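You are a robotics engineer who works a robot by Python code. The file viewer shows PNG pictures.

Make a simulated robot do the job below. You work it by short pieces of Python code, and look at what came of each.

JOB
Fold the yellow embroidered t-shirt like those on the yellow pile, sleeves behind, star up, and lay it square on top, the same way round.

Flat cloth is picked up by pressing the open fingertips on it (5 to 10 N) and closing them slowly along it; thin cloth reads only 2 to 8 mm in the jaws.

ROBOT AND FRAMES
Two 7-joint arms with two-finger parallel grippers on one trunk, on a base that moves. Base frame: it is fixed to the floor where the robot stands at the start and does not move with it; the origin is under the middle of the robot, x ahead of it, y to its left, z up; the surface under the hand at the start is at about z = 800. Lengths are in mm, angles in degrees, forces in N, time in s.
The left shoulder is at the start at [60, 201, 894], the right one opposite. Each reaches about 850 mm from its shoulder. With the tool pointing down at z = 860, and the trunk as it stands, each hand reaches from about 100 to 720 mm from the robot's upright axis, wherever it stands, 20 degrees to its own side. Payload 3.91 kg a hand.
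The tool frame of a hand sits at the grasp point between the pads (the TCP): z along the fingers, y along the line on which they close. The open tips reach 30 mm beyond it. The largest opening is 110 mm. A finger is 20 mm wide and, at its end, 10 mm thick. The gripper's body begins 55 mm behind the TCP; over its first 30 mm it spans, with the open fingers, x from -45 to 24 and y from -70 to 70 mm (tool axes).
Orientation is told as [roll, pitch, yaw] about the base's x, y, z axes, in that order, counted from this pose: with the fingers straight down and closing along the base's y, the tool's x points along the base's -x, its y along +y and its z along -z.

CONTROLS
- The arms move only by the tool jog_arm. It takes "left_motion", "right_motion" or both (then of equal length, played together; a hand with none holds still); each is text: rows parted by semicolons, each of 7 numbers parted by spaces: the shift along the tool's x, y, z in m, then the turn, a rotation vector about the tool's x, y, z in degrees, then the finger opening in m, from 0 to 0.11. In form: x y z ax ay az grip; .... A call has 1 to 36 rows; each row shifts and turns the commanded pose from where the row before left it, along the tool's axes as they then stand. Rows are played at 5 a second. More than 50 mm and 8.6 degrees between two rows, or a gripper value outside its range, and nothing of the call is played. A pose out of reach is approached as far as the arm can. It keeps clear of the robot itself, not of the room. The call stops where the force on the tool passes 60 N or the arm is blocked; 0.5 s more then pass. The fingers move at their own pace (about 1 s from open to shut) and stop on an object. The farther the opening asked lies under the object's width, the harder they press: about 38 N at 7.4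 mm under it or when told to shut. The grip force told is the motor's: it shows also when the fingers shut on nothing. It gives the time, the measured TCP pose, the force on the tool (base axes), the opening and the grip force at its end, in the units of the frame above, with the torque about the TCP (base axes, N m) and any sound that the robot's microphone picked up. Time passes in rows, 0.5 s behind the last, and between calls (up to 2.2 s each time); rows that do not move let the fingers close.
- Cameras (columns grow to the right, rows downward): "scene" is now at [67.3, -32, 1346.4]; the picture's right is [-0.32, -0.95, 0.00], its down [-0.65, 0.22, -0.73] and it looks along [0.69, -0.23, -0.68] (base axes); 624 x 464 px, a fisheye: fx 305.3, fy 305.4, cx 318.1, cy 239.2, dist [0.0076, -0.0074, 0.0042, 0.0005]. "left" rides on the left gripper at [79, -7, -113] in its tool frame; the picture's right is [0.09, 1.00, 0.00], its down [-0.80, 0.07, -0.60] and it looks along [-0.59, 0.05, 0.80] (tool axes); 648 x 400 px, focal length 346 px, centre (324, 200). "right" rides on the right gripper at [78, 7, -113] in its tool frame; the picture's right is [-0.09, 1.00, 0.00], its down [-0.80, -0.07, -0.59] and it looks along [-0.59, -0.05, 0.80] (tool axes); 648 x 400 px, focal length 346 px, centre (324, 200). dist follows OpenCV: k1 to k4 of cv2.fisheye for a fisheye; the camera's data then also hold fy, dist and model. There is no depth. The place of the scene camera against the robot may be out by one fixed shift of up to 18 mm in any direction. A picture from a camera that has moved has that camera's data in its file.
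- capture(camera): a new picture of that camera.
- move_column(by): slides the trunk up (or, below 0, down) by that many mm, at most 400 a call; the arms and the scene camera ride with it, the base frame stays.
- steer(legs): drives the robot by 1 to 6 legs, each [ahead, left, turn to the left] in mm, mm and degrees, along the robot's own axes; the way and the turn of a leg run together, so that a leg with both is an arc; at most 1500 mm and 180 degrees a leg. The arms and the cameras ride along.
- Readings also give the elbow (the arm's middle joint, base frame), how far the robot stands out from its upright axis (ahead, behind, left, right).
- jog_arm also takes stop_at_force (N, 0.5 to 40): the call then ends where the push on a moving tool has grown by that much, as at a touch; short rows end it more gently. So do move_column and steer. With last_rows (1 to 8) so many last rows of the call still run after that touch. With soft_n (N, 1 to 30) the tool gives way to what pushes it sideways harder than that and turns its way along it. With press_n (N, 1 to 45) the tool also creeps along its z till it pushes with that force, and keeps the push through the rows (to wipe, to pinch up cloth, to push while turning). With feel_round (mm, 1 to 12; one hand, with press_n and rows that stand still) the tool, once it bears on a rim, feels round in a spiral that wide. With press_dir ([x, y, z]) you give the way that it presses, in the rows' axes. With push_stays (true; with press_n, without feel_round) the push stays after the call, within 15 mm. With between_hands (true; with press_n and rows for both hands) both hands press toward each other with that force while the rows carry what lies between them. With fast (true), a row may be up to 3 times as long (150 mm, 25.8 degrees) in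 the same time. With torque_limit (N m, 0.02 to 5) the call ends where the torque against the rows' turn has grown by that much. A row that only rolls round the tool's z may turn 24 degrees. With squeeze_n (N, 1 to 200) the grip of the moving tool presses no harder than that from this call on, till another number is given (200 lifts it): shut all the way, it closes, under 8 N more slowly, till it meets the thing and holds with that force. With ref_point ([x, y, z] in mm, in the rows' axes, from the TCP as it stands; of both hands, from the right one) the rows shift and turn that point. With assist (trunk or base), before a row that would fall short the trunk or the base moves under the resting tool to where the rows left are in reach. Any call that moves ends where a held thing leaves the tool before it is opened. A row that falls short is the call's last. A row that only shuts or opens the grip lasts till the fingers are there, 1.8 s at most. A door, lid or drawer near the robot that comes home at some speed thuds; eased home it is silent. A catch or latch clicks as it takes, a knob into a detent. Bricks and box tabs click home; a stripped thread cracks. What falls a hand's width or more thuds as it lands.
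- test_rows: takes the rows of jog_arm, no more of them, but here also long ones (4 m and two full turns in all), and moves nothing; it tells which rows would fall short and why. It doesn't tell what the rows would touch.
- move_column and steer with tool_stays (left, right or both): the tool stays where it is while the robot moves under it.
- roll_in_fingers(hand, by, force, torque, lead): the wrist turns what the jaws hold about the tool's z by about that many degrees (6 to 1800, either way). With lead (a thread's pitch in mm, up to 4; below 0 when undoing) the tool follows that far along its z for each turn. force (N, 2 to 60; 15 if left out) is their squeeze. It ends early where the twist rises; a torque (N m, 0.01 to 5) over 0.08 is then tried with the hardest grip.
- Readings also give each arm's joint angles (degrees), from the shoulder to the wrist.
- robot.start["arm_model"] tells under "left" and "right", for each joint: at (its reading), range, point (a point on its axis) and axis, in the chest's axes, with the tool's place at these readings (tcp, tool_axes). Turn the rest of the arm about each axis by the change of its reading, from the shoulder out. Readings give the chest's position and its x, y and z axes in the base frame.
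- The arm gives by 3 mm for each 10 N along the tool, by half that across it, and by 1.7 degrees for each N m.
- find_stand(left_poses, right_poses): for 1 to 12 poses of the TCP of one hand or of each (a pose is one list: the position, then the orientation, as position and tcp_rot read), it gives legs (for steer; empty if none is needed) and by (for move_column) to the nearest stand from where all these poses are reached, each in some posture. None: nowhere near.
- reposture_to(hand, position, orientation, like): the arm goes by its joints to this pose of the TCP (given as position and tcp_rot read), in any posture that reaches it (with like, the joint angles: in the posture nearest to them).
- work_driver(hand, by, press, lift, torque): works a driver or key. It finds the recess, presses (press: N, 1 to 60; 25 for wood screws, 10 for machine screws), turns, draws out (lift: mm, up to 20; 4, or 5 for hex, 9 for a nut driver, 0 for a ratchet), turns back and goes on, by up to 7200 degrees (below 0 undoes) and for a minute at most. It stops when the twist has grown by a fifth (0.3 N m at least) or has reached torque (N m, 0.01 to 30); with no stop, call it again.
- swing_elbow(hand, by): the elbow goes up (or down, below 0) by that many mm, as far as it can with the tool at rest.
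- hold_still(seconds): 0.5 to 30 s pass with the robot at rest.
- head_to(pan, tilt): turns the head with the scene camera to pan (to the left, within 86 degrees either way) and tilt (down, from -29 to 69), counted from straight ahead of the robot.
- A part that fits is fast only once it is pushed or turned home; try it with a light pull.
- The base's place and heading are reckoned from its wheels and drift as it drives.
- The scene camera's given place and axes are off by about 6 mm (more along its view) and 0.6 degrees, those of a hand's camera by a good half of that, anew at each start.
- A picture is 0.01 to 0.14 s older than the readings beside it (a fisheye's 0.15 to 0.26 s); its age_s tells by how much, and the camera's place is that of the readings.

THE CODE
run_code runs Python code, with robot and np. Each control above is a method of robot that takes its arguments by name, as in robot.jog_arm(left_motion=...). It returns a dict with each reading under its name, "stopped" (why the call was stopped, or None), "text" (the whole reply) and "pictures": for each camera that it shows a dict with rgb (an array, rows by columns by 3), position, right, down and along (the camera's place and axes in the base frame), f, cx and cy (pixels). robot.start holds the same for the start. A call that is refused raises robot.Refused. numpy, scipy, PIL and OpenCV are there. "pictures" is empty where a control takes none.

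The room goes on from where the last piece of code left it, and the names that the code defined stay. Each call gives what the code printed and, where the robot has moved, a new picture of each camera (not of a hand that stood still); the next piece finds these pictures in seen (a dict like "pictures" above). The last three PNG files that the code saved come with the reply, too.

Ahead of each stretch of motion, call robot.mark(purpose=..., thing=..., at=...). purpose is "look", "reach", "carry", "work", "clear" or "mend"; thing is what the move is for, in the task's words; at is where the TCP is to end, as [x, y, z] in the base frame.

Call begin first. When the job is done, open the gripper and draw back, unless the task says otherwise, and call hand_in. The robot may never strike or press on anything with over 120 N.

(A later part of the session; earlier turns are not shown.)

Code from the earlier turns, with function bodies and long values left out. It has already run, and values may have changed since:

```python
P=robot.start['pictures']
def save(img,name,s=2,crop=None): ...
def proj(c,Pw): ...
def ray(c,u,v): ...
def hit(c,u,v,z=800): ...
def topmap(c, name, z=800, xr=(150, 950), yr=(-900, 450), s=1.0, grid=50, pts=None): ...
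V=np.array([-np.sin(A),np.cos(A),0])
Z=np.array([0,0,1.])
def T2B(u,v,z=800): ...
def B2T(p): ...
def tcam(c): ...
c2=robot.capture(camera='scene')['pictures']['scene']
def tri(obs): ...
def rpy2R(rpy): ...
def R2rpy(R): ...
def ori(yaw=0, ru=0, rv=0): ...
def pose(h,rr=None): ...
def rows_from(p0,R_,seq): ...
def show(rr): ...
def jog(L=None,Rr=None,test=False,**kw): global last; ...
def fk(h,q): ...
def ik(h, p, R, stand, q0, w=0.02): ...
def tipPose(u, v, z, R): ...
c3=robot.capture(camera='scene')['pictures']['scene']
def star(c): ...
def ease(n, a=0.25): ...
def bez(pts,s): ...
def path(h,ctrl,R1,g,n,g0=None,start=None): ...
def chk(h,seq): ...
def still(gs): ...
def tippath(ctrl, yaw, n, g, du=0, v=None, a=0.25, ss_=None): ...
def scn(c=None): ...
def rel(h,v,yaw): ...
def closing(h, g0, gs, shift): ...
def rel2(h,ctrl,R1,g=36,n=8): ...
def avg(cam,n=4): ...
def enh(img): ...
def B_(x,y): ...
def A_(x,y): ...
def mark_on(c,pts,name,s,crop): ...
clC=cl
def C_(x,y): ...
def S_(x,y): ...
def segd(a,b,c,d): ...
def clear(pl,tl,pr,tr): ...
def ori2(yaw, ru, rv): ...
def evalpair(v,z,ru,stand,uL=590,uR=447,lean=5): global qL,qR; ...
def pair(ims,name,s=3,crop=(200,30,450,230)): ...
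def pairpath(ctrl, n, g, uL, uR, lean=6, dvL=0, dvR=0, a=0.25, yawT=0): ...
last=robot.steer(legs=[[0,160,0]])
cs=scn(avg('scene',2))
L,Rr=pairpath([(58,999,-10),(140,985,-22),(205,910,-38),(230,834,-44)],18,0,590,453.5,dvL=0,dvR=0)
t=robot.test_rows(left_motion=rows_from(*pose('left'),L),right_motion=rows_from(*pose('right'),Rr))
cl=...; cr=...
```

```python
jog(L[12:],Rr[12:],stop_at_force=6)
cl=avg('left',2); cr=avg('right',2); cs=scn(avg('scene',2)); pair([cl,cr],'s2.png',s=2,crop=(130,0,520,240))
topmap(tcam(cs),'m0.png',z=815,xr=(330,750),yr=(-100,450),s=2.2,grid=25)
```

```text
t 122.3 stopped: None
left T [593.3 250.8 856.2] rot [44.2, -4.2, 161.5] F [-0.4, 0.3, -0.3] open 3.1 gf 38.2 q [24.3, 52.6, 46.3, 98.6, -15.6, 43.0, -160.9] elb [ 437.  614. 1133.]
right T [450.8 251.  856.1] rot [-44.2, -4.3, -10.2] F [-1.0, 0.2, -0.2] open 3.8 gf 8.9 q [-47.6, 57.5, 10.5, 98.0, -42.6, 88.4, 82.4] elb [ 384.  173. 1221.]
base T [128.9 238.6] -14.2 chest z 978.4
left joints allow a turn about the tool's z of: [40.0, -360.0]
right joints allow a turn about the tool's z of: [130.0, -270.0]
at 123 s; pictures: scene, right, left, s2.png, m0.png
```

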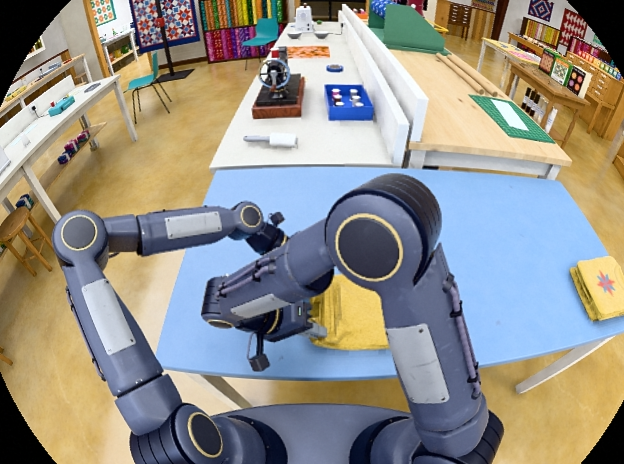

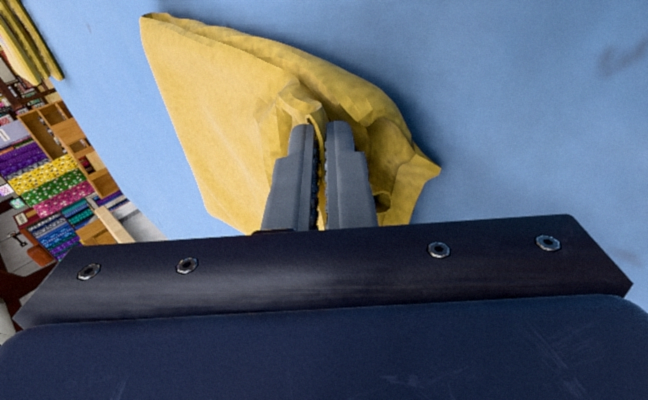

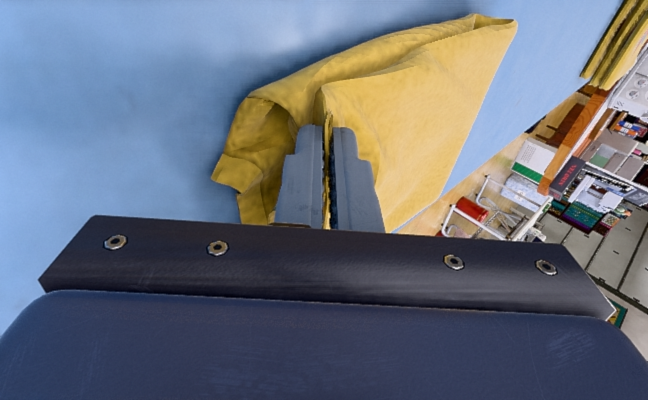

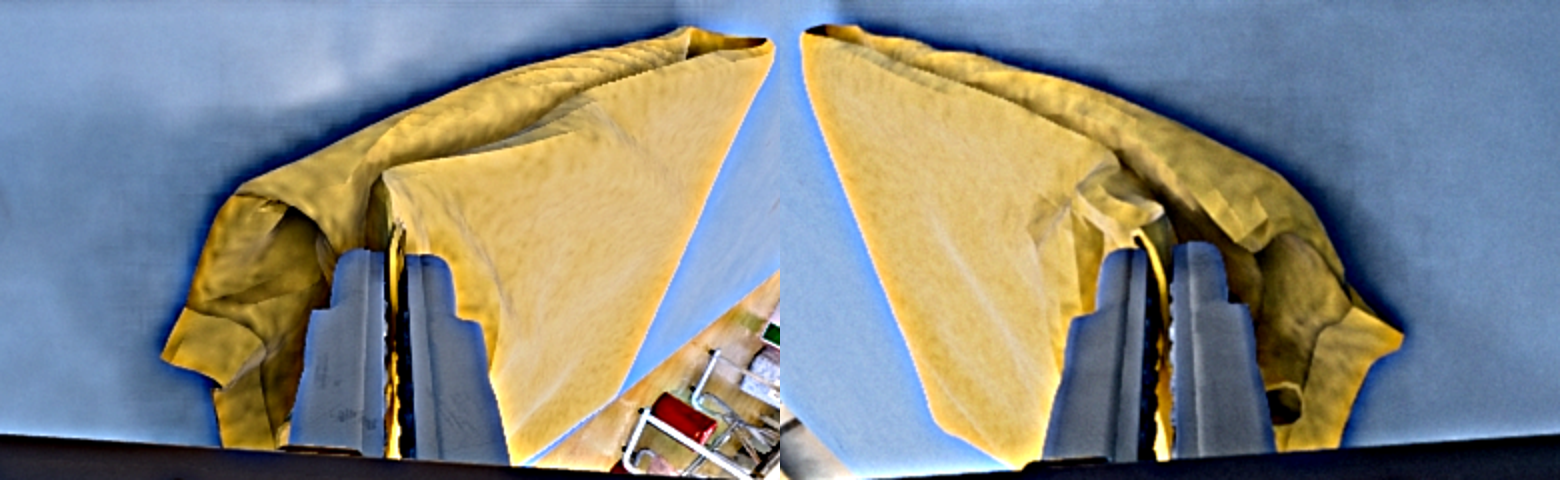

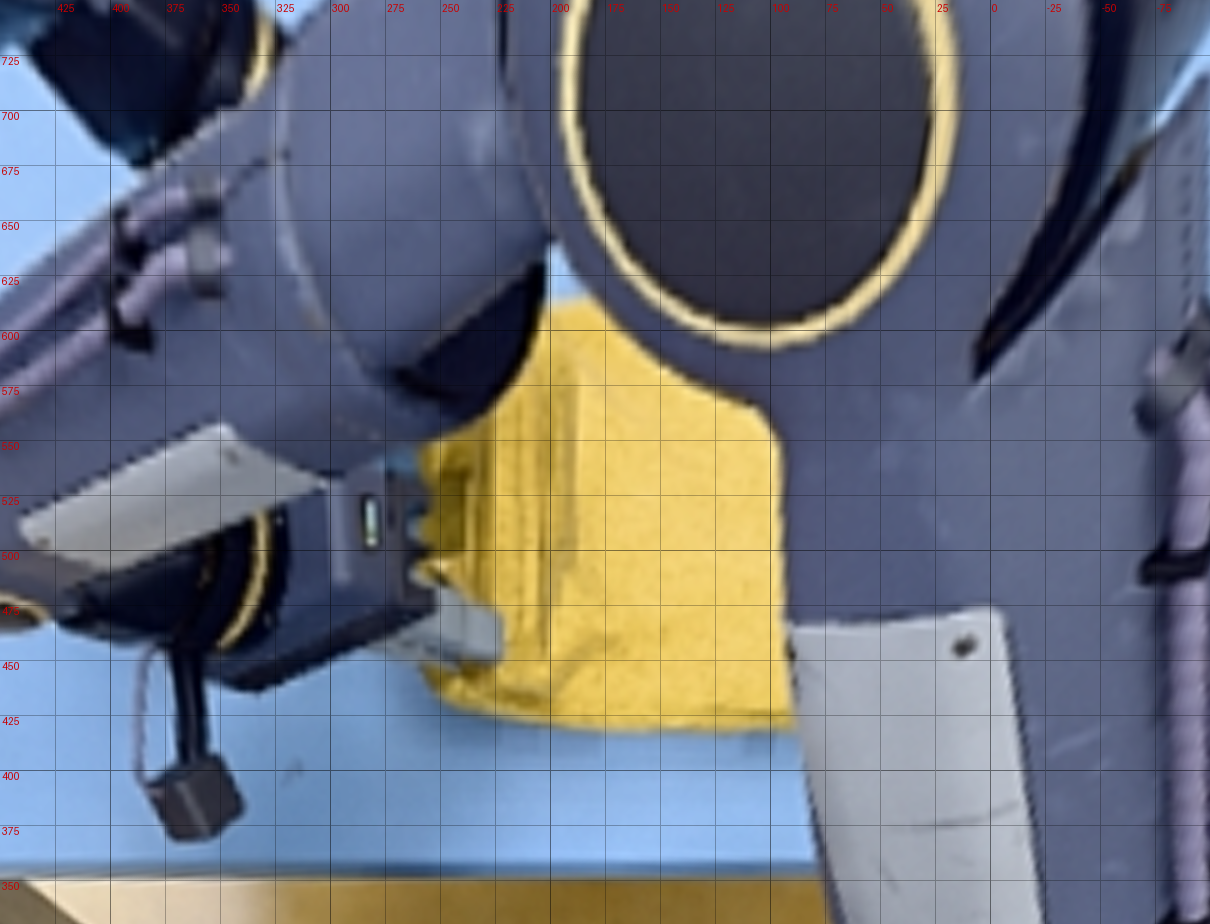

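```python
for z in (806,812): print(z,'far fold',B2T(hit(cl,517,22,z)).round(),'near fold',B2T(hit(cr,140,17,z)).round(),'neck far',B2T(hit(cl,211,179,z)).round(),'neck near',B2T(hit(cr,441,169,z)).round())
topmap(tcam(cl),'m1.png',z=812,xr=(380,680),yr=(-50,320),s=2.5,grid=25)
topmap(tcam(cr),'m2.png',z=812,xr=(380,680),yr=(-50,320),s=2.5,grid=25)
```

```text
806 far fold [605. -37. 806.] near fold [429.  -8. 806.] neck far [577. 273. 806.] neck near [460. 276. 806.]
812 far fold [609. -19. 812.] near fold [426.   9. 812.] neck far [582. 276. 812.] neck near [456. 278. 812.]
at 123 s; pictures: m1.png, m2.png
```

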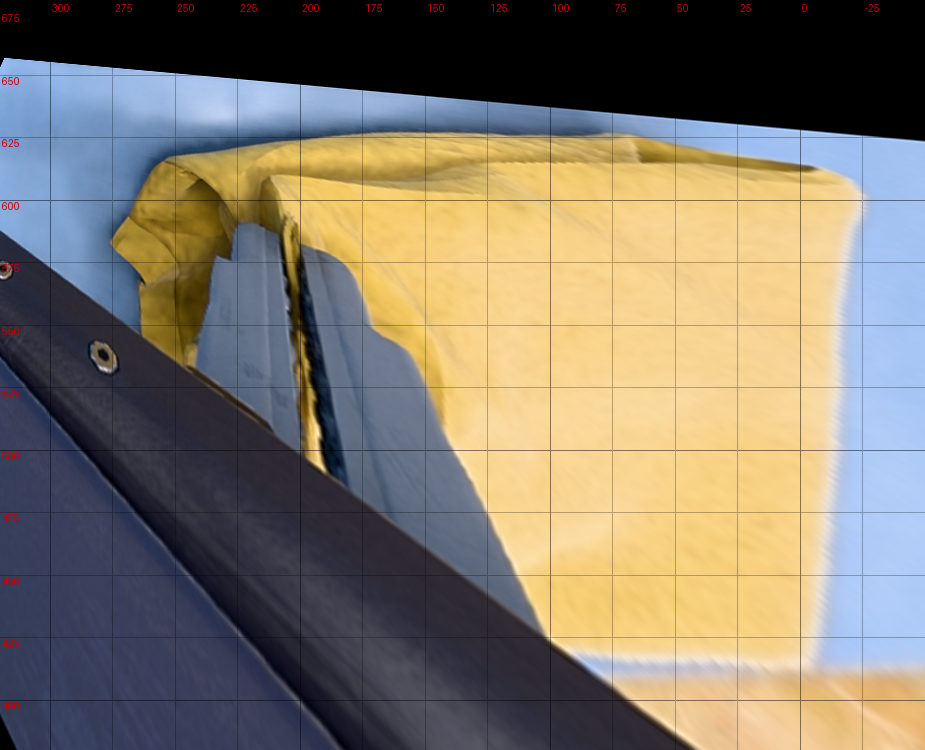

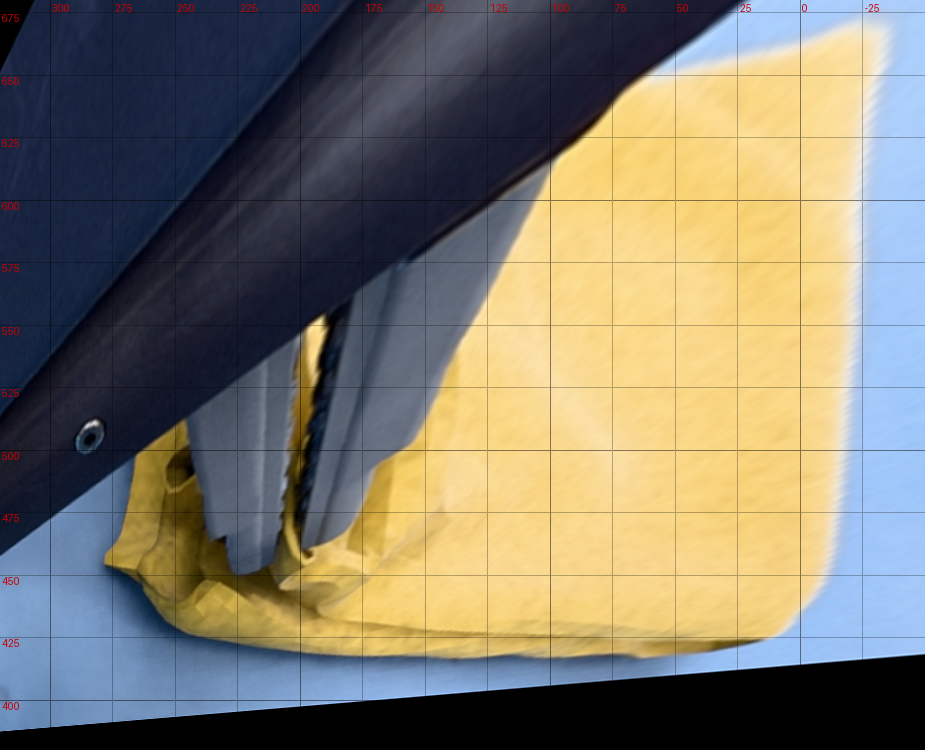

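```python
L,Rr=pairpath([(230,834,-44),(242,831,-44)],2,0,590,453.5)
def add(seq,h,yaw,lean,u):
    p,R,_=seq[-1]
    seq+=[(p,R,16),(p,R,16),(p,R,16)]
    R1=ori2(yaw,-40,lean); R2=ori2(yaw,-8,lean)
    a=path(h,[tipPose(u,262,836,R1),tipPose(u,272,862,R1)],R1,18,4,start=(p,R))
    b=path(h,[tipPose(u,275,930,R1),tipPose(u,170,930,R2),tipPose(u,75,905,R2)],R2,46,13,start=a[-1][:2])
    return seq+a+b
L=add(L,'left',-180,6,590); Rr=add(Rr,'right',0,-6,453.5)
print(len(L),chk('left',L),chk('right',Rr))
t=robot.test_rows(left_motion=rows_from(*pose('left'),L),right_motion=rows_from(*pose('right'),Rr)); print(t['text'])
if 'every row' in t['text']:
    jog(L[:5],Rr[:5])
    robot.mark(purpose="clear", thing="yellow t-shirt, cross fold", at=L[-1][0].round().tolist())
    jog(L[5:],Rr[5:])
    cl=avg('left',2); cr=avg('right',2); cs=scn(avg('scene',2))
    topmap(tcam(cs),'m0.png',z=815,xr=(330,750),yr=(-100,450),s=2.2,grid=25)
    topmap(tcam(cl),'m1.png',z=818,xr=(380,680),yr=(-50,320),s=2.5,grid=25)
    topmap(tcam(cr),'m2.png',z=818,xr=(380,680),yr=(-50,320),s=2.5,grid=25)
```

```text
22 (np.float64(23.0), 3.0) (np.float64(23.0), 3.0)
every row is in reach
t 126.1 stopped: None
left T [593.  263.2 852.2] rot [44.2, -4.2, 161.5] F [-0.3, 0.2, -0.1] open 16.4 gf 0.0 q [27.9, 53.8, 49.1, 99.0, -19.2, 44.2, -159.7] elb [ 433.  628. 1122.]
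right T [450.6 262.1 852. ] rot [-44.2, -4.3, -10.3] F [-1.0, 0.0, -0.1] open 15.7 gf 0.1 q [-48.3, 59.3, 10.7, 95.8, -42.2, 89.0, 82.5] elb [ 385.  181. 1215.]
base T [128.9 238.6] -14.2 chest z 978.3
left joints allow a turn about the tool's z of: [40.0, -360.0]
right joints allow a turn about the tool's z of: [130.0, -270.0]
t 130.6 stopped: None
left T [593.6  79.  934.6] rot [8.2, -6.1, 165.1] F [-0.4, 0.4, 0.0] open 46.2 gf 0.1 q [-24.2, 61.7, 35.9, 61.5, -35.3, 79.7, -120.6] elb [ 463.  380. 1171.]
right T [450.9  78.9 935. ] rot [-8.2, -6.3, -13.1] F [-0.3, 0.2, 0.1] open 45.8 gf 0.0 q [-17.6, 5.9, 10.5, 126.9, -34.0, 60.1, 47.0] elb [ 226.  -69. 1298.]
base T [128.9 238.6] -14.2 chest z 978.4
left joints allow a turn about the tool's z of: [60.0, -330.0]
right joints allow a turn about the tool's z of: [120.0, -220.0]
at 131 s; pictures: scene, right, left, m0.png, m1.png, m2.png
```

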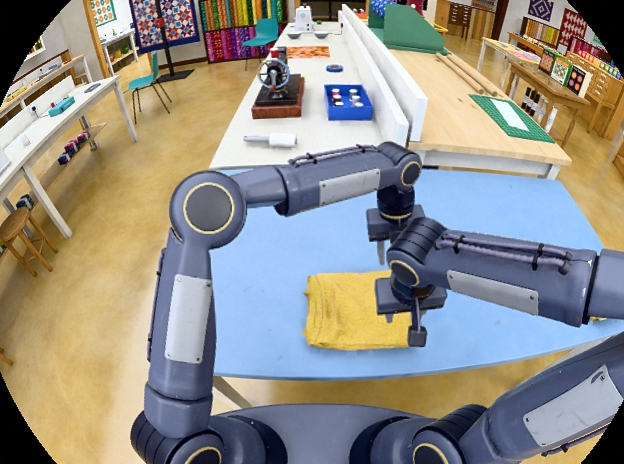

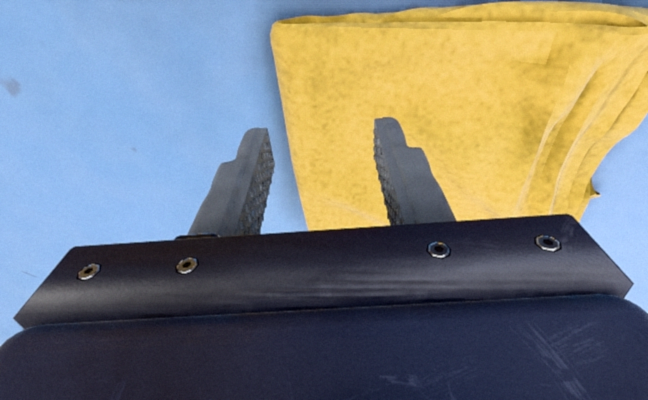

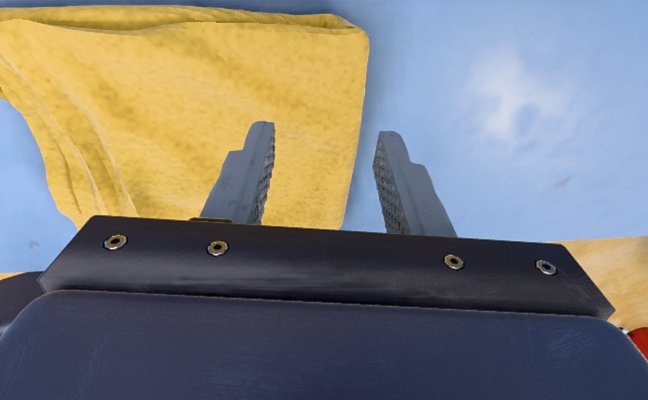

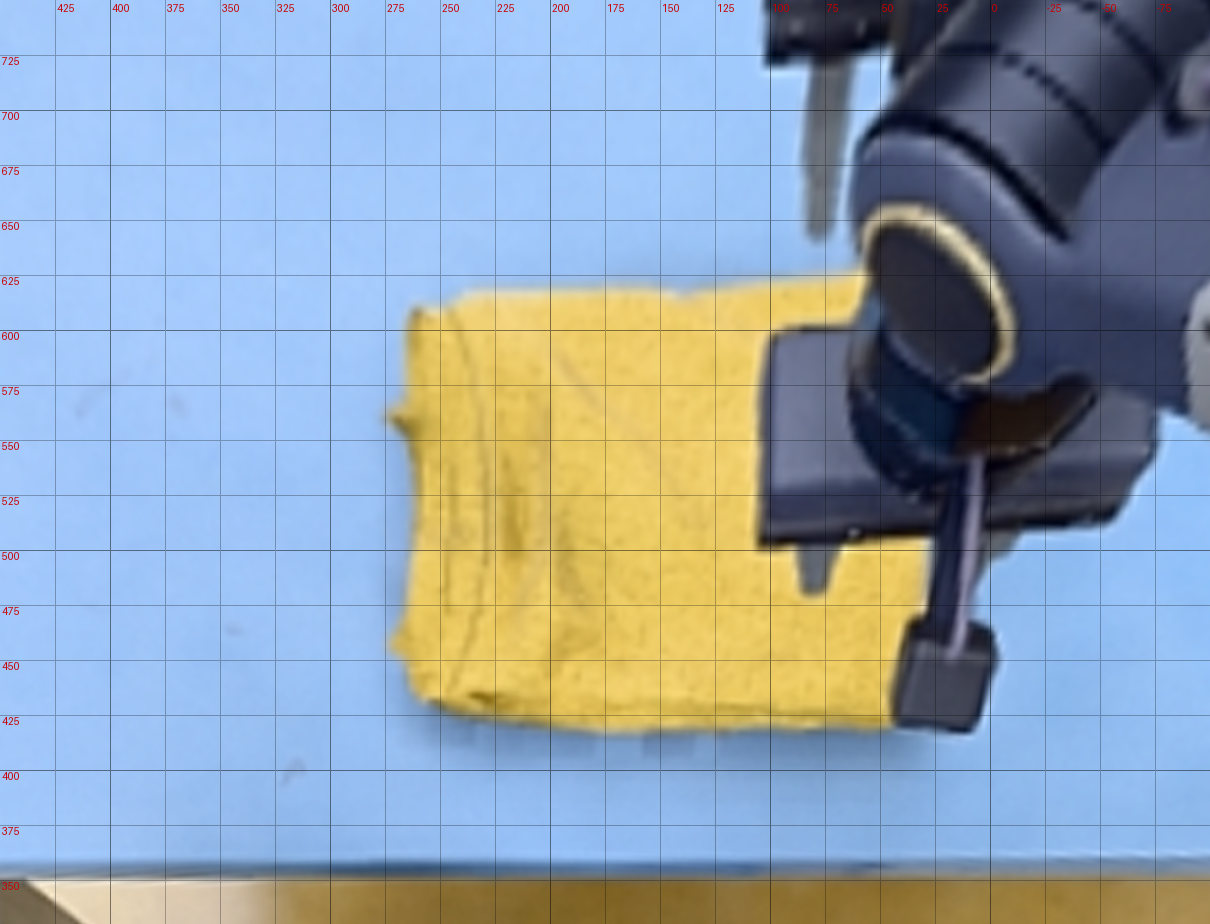

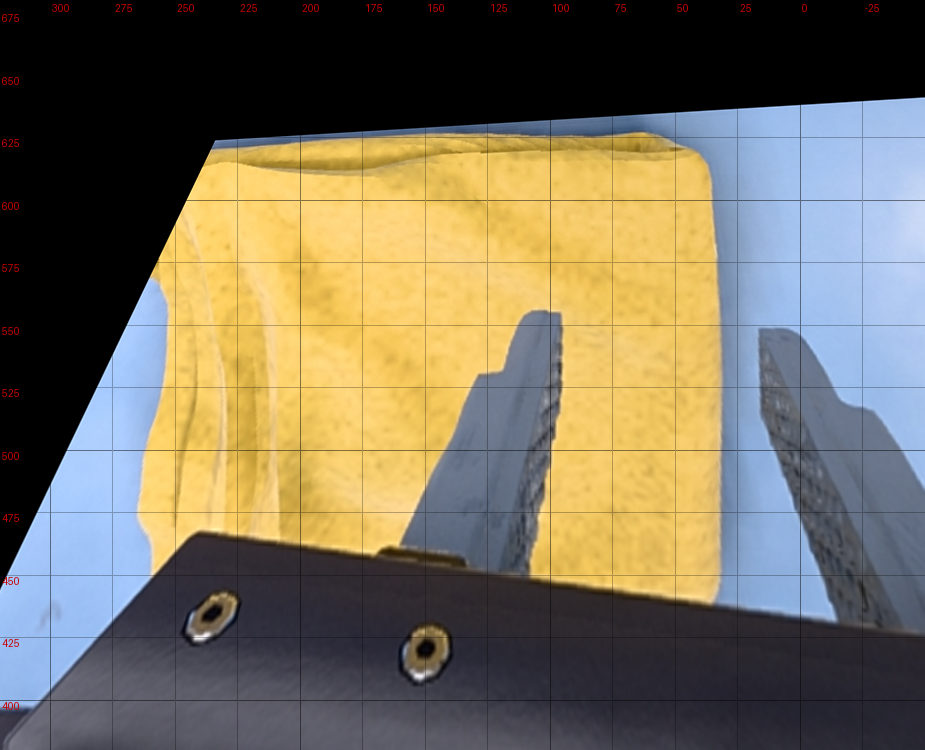

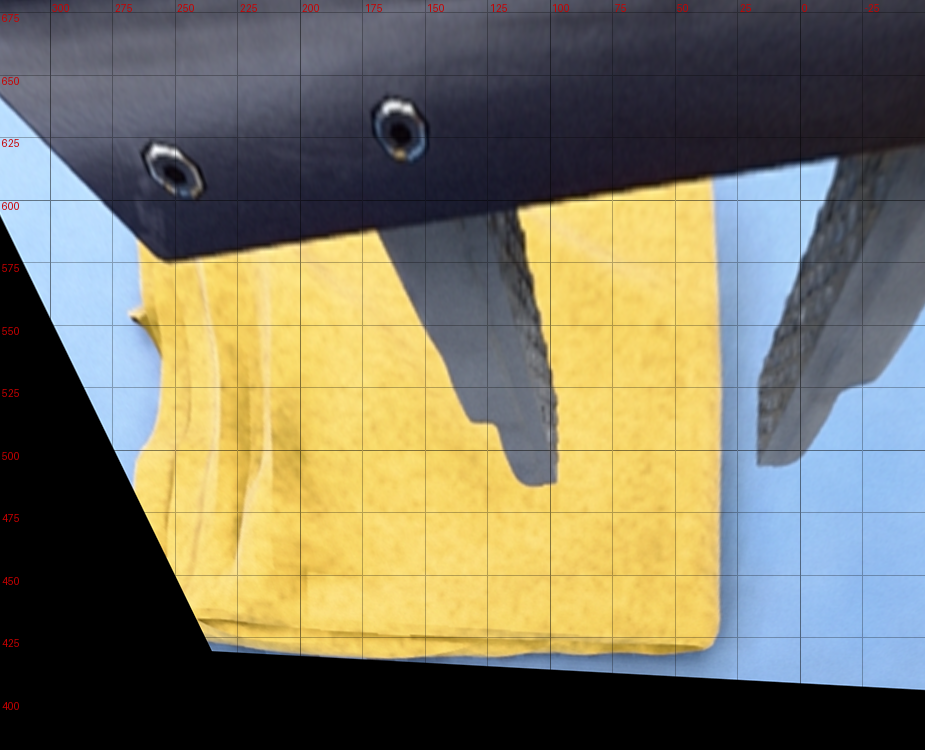

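```python
robot.mark(purpose="reach", thing="folded yellow t-shirt, fold end", at=T2B(595,40,835).round().tolist())
RL=ori2(-180,9,4); RR=ori2(0,9,-4)
L=path('left',[tipPose(594,44,880,RL),tipPose(594,45,832,RL)],RL,38,7)
Rr=path('right',[tipPose(448,44,880,RR),tipPose(448,45,832,RR)],RR,38,7)
t=robot.test_rows(left_motion=rows_from(*pose('left'),L),right_motion=rows_from(*pose('right'),Rr)); print(t['text'])
jog(L,Rr)
cl=avg('left',2); cr=avg('right',2)
topmap(tcam(cl),'m1.png',z=814,xr=(520,660),yr=(-20,130),s=5,grid=25,pts=[(594,26),(594,64)])
topmap(tcam(cr),'m2.png',z=814,xr=(390,530),yr=(-20,130),s=5,grid=25,pts=[(448,26),(448,64)])
```

```text
every row is in reach
t 132.5 stopped: None
left T [596.   40.  861.1] rot [-9.4, -4.0, 166.6] F [-0.4, 0.2, 0.1] open 38.1 gf 0.1 q [-37.1, 78.2, 27.1, 42.5, -41.7, 91.2, -119.1] elb [ 456.  276. 1112.]
right T [445.9  40.6 861.8] rot [9.2, -3.7, -14.8] F [-0.2, 0.2, 0.0] open 37.8 gf 0.0 q [-0.8, 7.6, 0.1, 134.0, -18.9, 36.1, 15.7] elb [ 237.  -78. 1294.]
base T [128.9 238.6] -14.2 chest z 978.4
left joints allow a turn about the tool's z of: [50.0, -310.0]
right joints allow a turn about the tool's z of: [160.0, -190.0]
at 132 s; pictures: scene, right, left, m1.png, m2.png
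```

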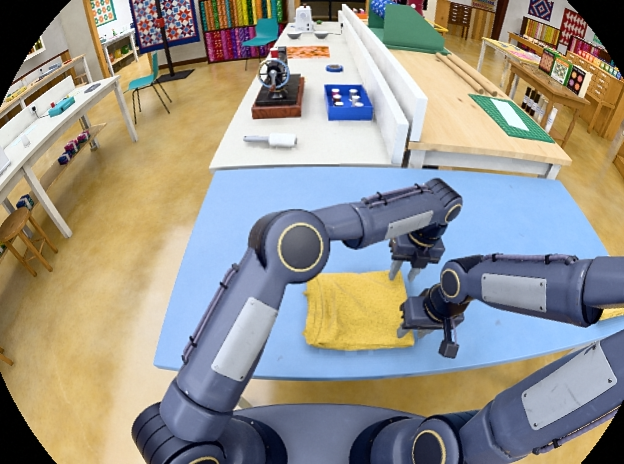

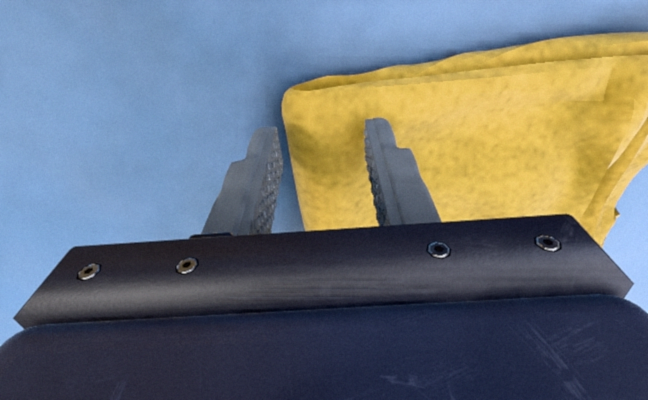

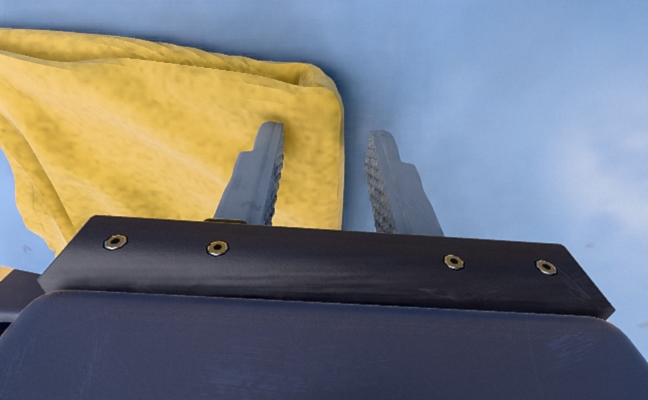

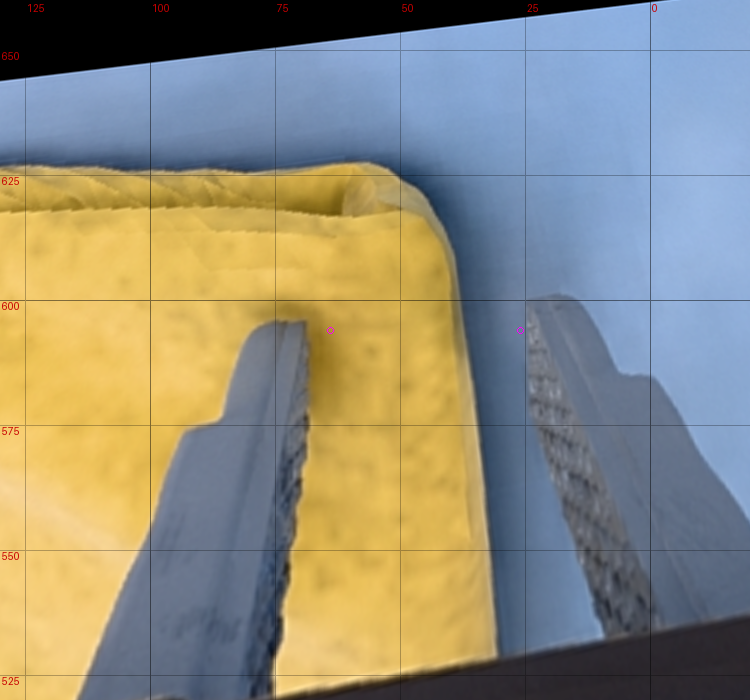

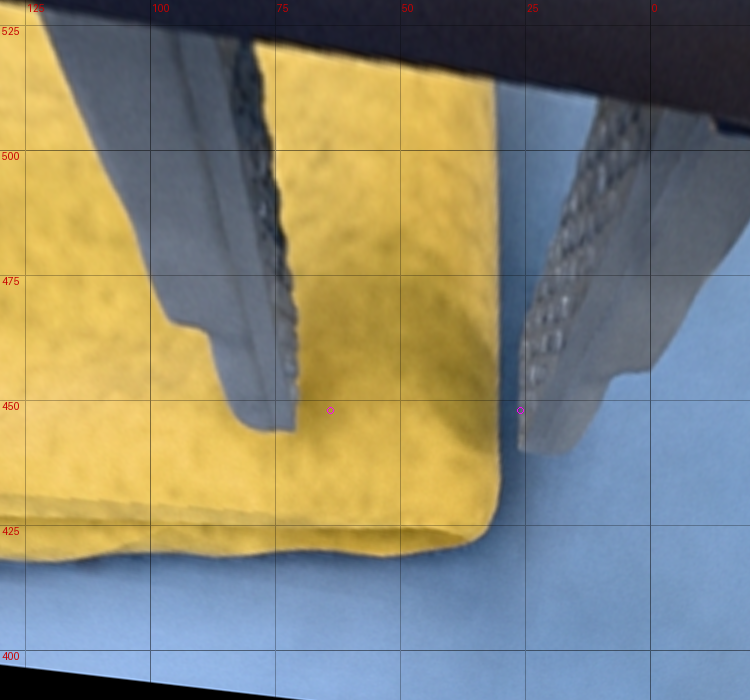

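```python
L=path('left',[tipPose(594,49,812,RL)],RL,38,3)
Rr=path('right',[tipPose(448,44,812,RR)],RR,38,3)
jog(L,Rr)
last=robot.jog_arm(left_motion=still([38]*6),right_motion=still([38]*6),press_n=8); show(last)
for h in ('left','right'):
    p,R=pose(h); s=1 if R[:,1]@V>0 else -1
    print(h,'outer tip',B2T(p+30*R[:,2]-s*19*R[:,1]).round(1),'inner',B2T(p+30*R[:,2]+s*19*R[:,1]).round(1),last[h+'_wrist_torque'])
a_=avg('left',1); b_=avg('right',1); pair([a_,b_],'s1.png')
```

```text
t 133.6 stopped: None
left T [596.6  43.8 842.5] rot [-9.0, -4.0, 166.6] F [-0.1, 0.2, 1.0] open 38.1 gf 0.4 q [-35.9, 78.6, 26.7, 45.1, -41.9, 88.3, -118.5] elb [ 460.  280. 1108.]
right T [445.3  39.9 841.7] rot [9.2, -4.0, -14.9] F [-0.4, 0.1, 0.1] open 37.8 gf 0.0 q [-0.1, 10.9, -1.1, 135.5, -21.1, 30.8, 16.6] elb [ 257.  -77. 1290.]
base T [128.9 238.6] -14.2 chest z 978.4
left joints allow a turn about the tool's z of: [60.0, -310.0]
right joints allow a turn about the tool's z of: [240.0, -230.0]
t 135.2 stopped: None
left T [596.   45.5 834.6] rot [-8.9, -3.7, 166.2] F [-0.3, -0.6, 8.6] open 38.1 gf 0.0 q [-35.4, 78.7, 26.5, 46.4, -42.3, 86.7, -118.5] elb [ 462.  282. 1107.]
right T [446.   40.5 834.6] rot [9.0, -3.9, -14.9] F [-2.3, -0.7, 8.6] open 37.4 gf 0.0 q [-0.3, 12.7, -1.7, 135.6, -22.2, 29.2, 17.6] elb [ 267.  -76. 1289.]
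base T [128.9 238.6] -14.2 chest z 978.6
left joints allow a turn about the tool's z of: [60.0, -310.0]
right joints allow a turn about the tool's z of: [240.0, -230.0]
left outer tip [594.   31.4 802.1] inner [594.2  68.9 808. ] [0.12, -0.1, 0.02]
right outer tip [448.   26.4 802.1] inner [448.1  64.  808. ] [-0.13, 0.1, -0.02]
at 135 s; pictures: scene, right, left, s1.png
```

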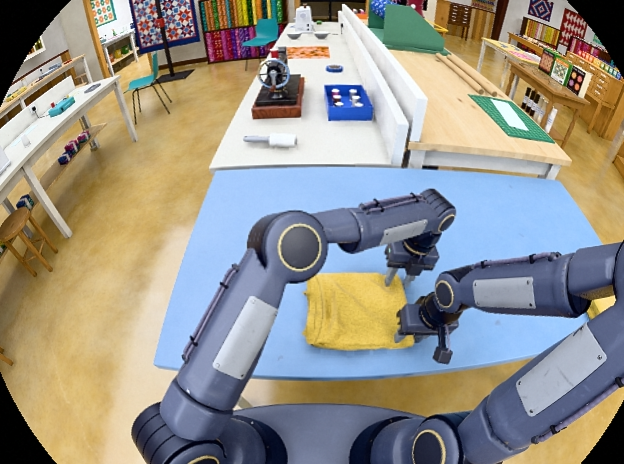

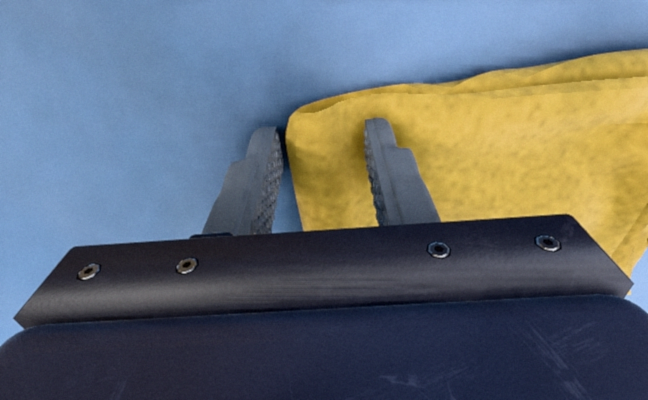

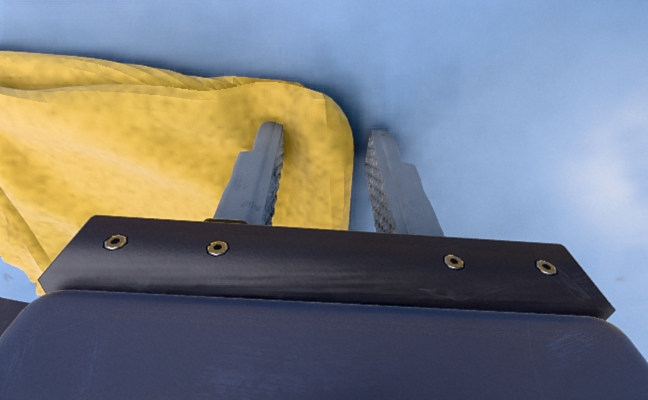

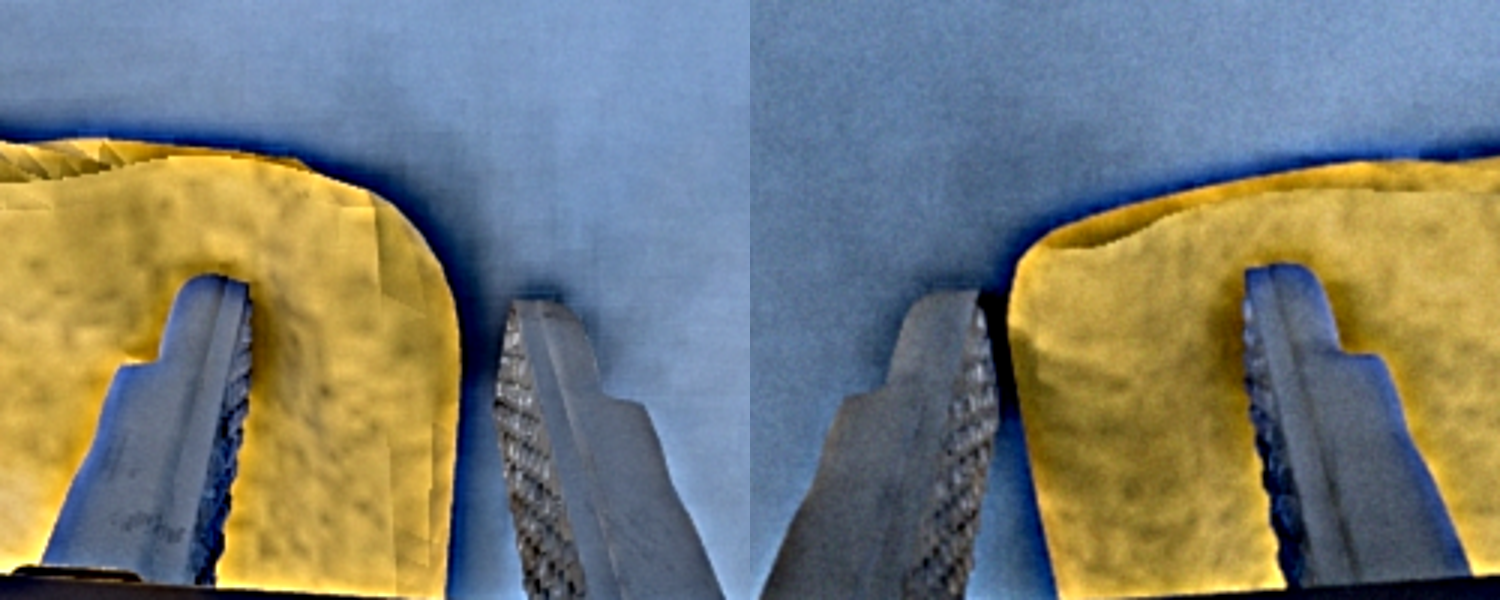

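```python
gs=[33,28,23,18,13,0,0]
last=robot.jog_arm(left_motion=still(gs),right_motion=still(gs),press_n=7); show(last)
cl=avg('left',2); cr=avg('right',2); pair([cl,cr],'s2.png')
cs=scn(avg('scene',2)); topmap(tcam(cs),'m0.png',z=815,xr=(330,750),yr=(-100,450),s=2.2,grid=25)
```

```text
t 144.2 stopped: None
left T [596.4  45.8 840.7] rot [-9.0, -3.8, 166.5] F [-0.2, 2.6, 7.5] open 7.3 gf 30.0 q [-35.6, 78.4, 26.5, 46.0, -42.0, 87.6, -118.4] elb [ 461.  282. 1109.]
right T [446.9  41.2 835.2] rot [9.1, -4.2, -14.9] F [-0.3, -1.6, 7.0] open 7.3 gf 13.3 q [-0.3, 12.6, -1.7, 135.6, -22.1, 29.1, 17.5] elb [ 266.  -76. 1289.]
base T [128.9 238.6] -14.2 chest z 978.4
left joints allow a turn about the tool's z of: [60.0, -310.0]
right joints allow a turn about the tool's z of: [240.0, -230.0]
at 144 s; pictures: scene, right, left, s2.png, m0.png
```

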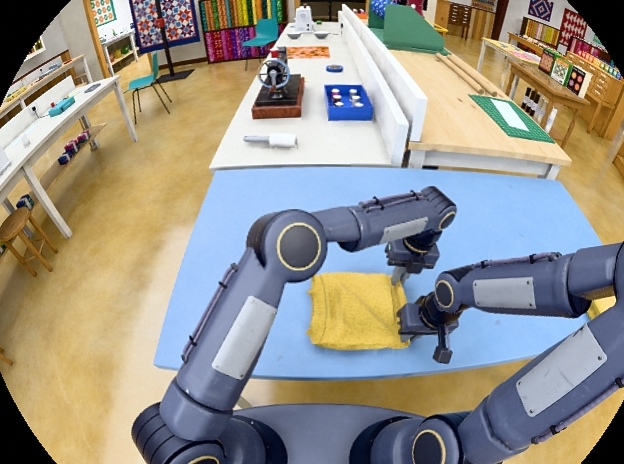

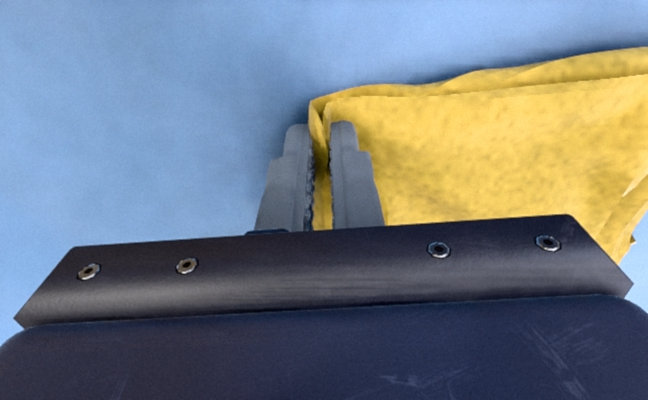

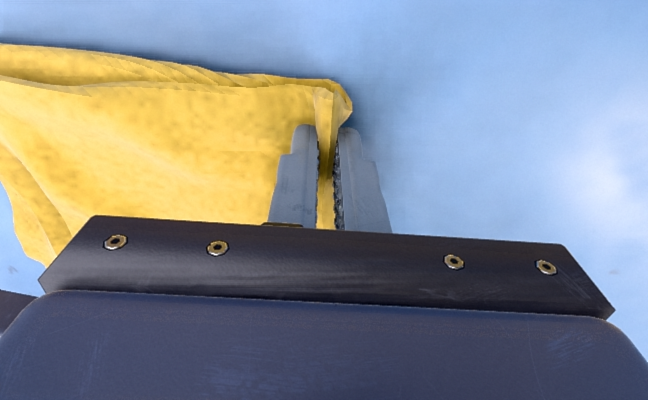

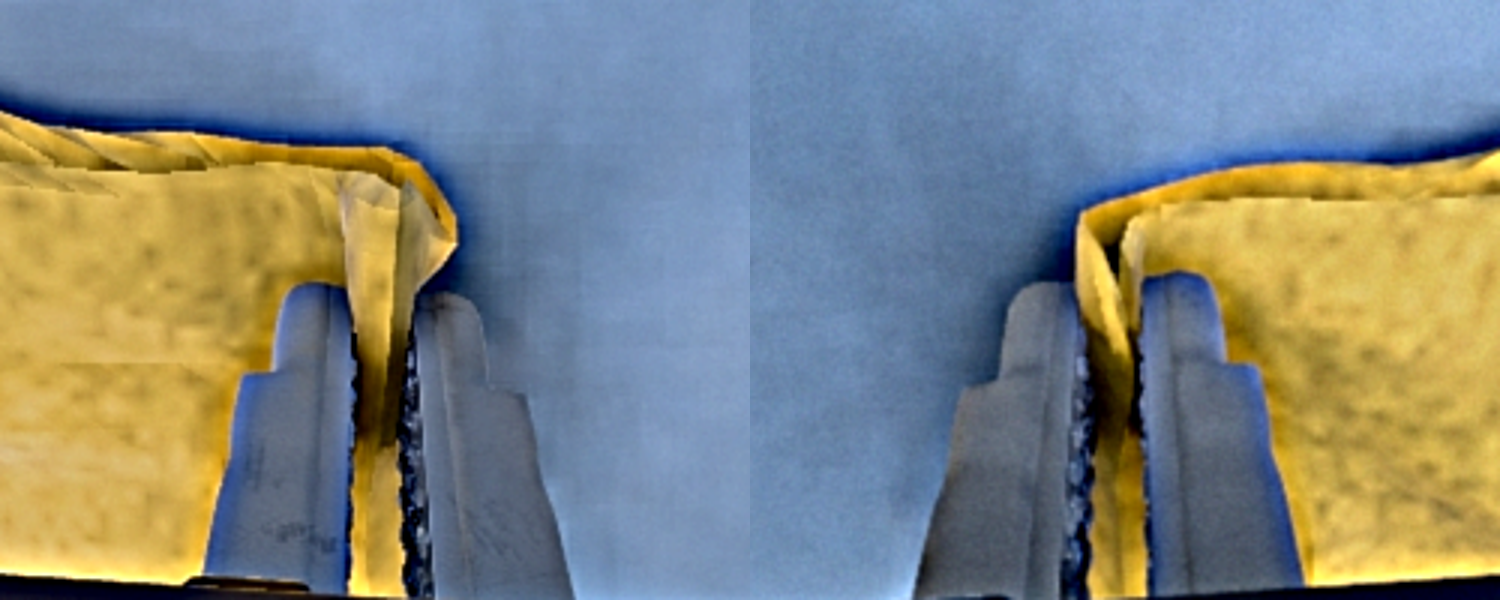

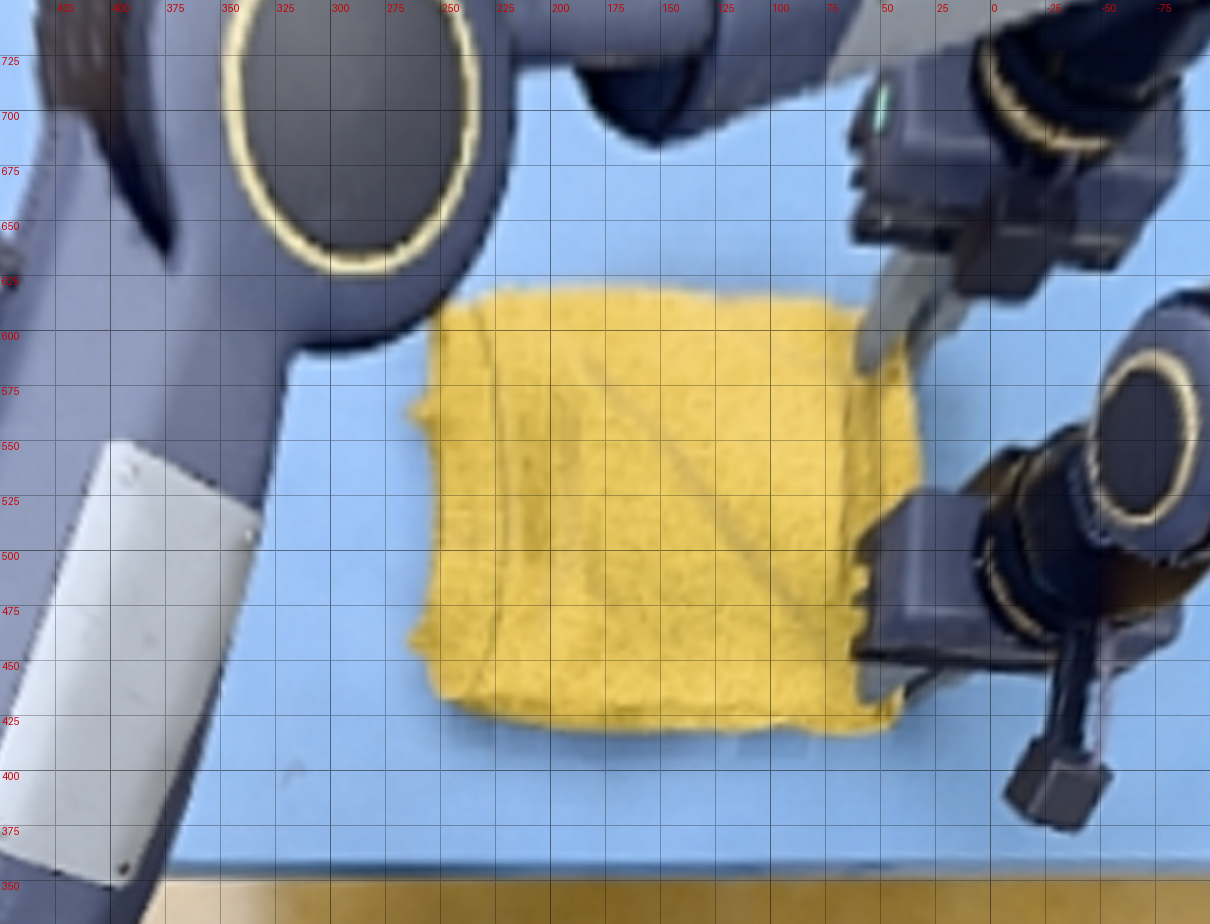

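```python
qL=np.array(last['left_joint angles']); qR=np.array(last['right_joint angles'])
for v,z,ru,bv,cz in ((110,1000,-5,238,979),(-800,1100,-22,-465,1084),(-790,1070,-25,-465,1084),(-670,980,-35,-465,1084),(-560,880,-48,-465,1084),(-560,880,-55,-465,1084)):
    evalpair(v,z,ru,(132,bv,0,cz),uL=590,uR=442,lean=4)
robot.mark(purpose="carry", thing="folded yellow t-shirt to the yellow pile", at=T2B(585,-540,900).round().tolist())
L,Rr=pairpath([(48,808,9),(50,870,6),(75,940,0),(115,1000,-6)],13,0,594.5,448,lean=4,dvL=2,dvR=-2)
for i in range(len(L)):
    w=max(0,1-(i+1)/6); L[i]=(L[i][0]+Z*3*w,L[i][1],0); Rr[i]=(Rr[i][0]-Z*2*w,Rr[i][1],0)
t=robot.test_rows(left_motion=rows_from(*pose('left'),L),right_motion=rows_from(*pose('right'),Rr)); print(t['text'])
jog(L,Rr)
cl=avg('left',2); cr=avg('right',2); pair([cl,cr],'s2.png',s=2,crop=(130,0,520,240))
```

```text
(110, 1000, -5, 238) [ -27.   54.   35.   55.  -34.   93. -123.] 0.0 [-20.   2.  17. 113. -23.  79.  44.] 0.0 clear 58
(-800, 1100, -22, -465) [ -50.   84.   37.    2.  -32.   95. -129.] 3.4 [ -8. -10.   1. 118. -43.  78.  19.] 0.0 clear 47
(-790, 1070, -25, -465) [ -40.   75.   38.   30.  -31.   79. -123.] 0.0 [ -8.  -7.   2. 124. -47.  75.  27.] 0.0 clear 61
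(-670, 980, -35, -465) [ -10.   62.   43.   78.  -31.   47. -127.] 0.0 [-27.  23.   7. 129. -51.  73.  68.] 0.0 clear 65
(-560, 880, -48, -465) [  20.   70.   49.   96.  -35.   31. -147.] 0.0 [-42.  61.   5. 111. -49.  77.  88.] 0.0 clear 65
(-560, 880, -55, -465) [  26.   75.   53.   96.  -34.   30. -153.] 0.0 [-44.  65.   4. 107. -48.  83.  88.] 0.0 clear 65
every row is in reach
t 147.3 stopped: None
left T [ 596.6  120.1 1026.1] rot [6.2, -4.0, 165.1] F [-1.0, 0.5, -0.5] open 7.0 gf 28.8 q [-25.5, 52.8, 34.9, 57.4, -32.4, 90.8, -124.2] elb [ 435.  401. 1210.]
right T [ 445.7  116.4 1027.9] rot [-6.0, -3.9, -13.7] F [0.1, -0.2, -0.3] open 6.6 gf 10.3 q [-22.1, 3.1, 16.0, 112.5, -24.1, 79.1, 44.9] elb [ 209.  -73. 1298.]
base T [128.9 238.6] -14.2 chest z 978.3
left joints allow a turn about the tool's z of: [50.0, -320.0]
right joints allow a turn about the tool's z of: [120.0, -210.0]
at 147 s; pictures: scene, right, left, s2.png
```

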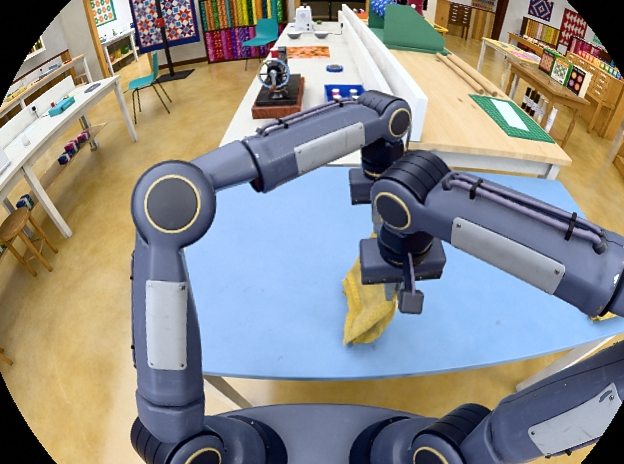

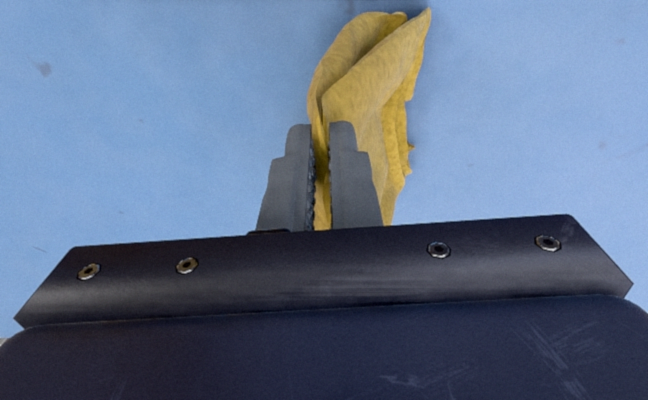

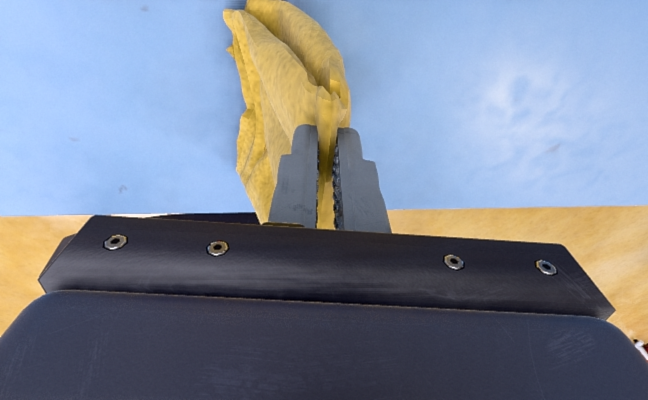

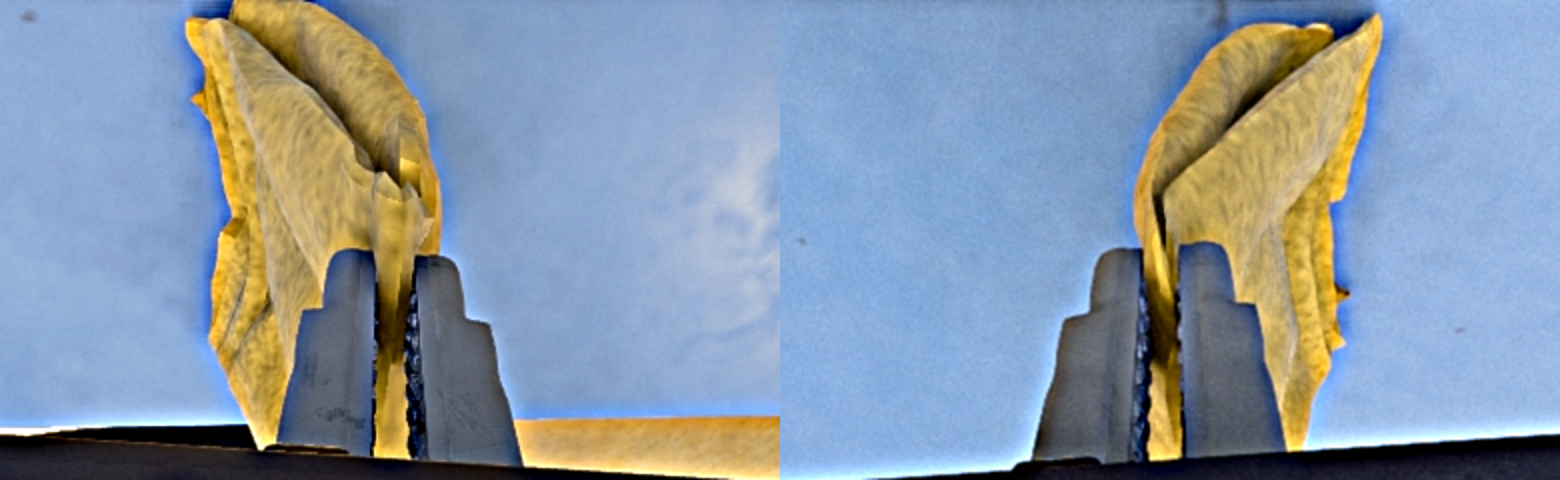

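```python
last=robot.move_column(by=115); show(last)
cl=avg('left',2); cr=avg('right',2); cs=scn(avg('scene',2)); pair([cl,cr],'s2.png',s=2,crop=(130,0,520,240))
save(enh(cs['rgb']),'s3.png',7,crop=(310,210,460,370))
```

```text
t 149.7 stopped: None
left T [ 597.1  120.4 1140.7] rot [6.2, -4.1, 165.1] F [-1.1, 0.4, -0.3] open 7.0 gf 29.0 q [-25.1, 53.0, 35.8, 57.4, -33.1, 90.9, -123.9] elb [ 437.  402. 1324.]
right T [ 446.1  116.  1142.3] rot [-5.9, -3.8, -13.7] F [0.1, -0.1, -0.3] open 6.6 gf 9.7 q [-21.5, 3.1, 16.5, 112.6, -24.1, 79.0, 44.9] elb [ 210.  -73. 1413.]
base T [128.9 238.6] -14.2 chest z 1093.7
at 150 s; pictures: scene, right, left, s2.png, s3.png
```

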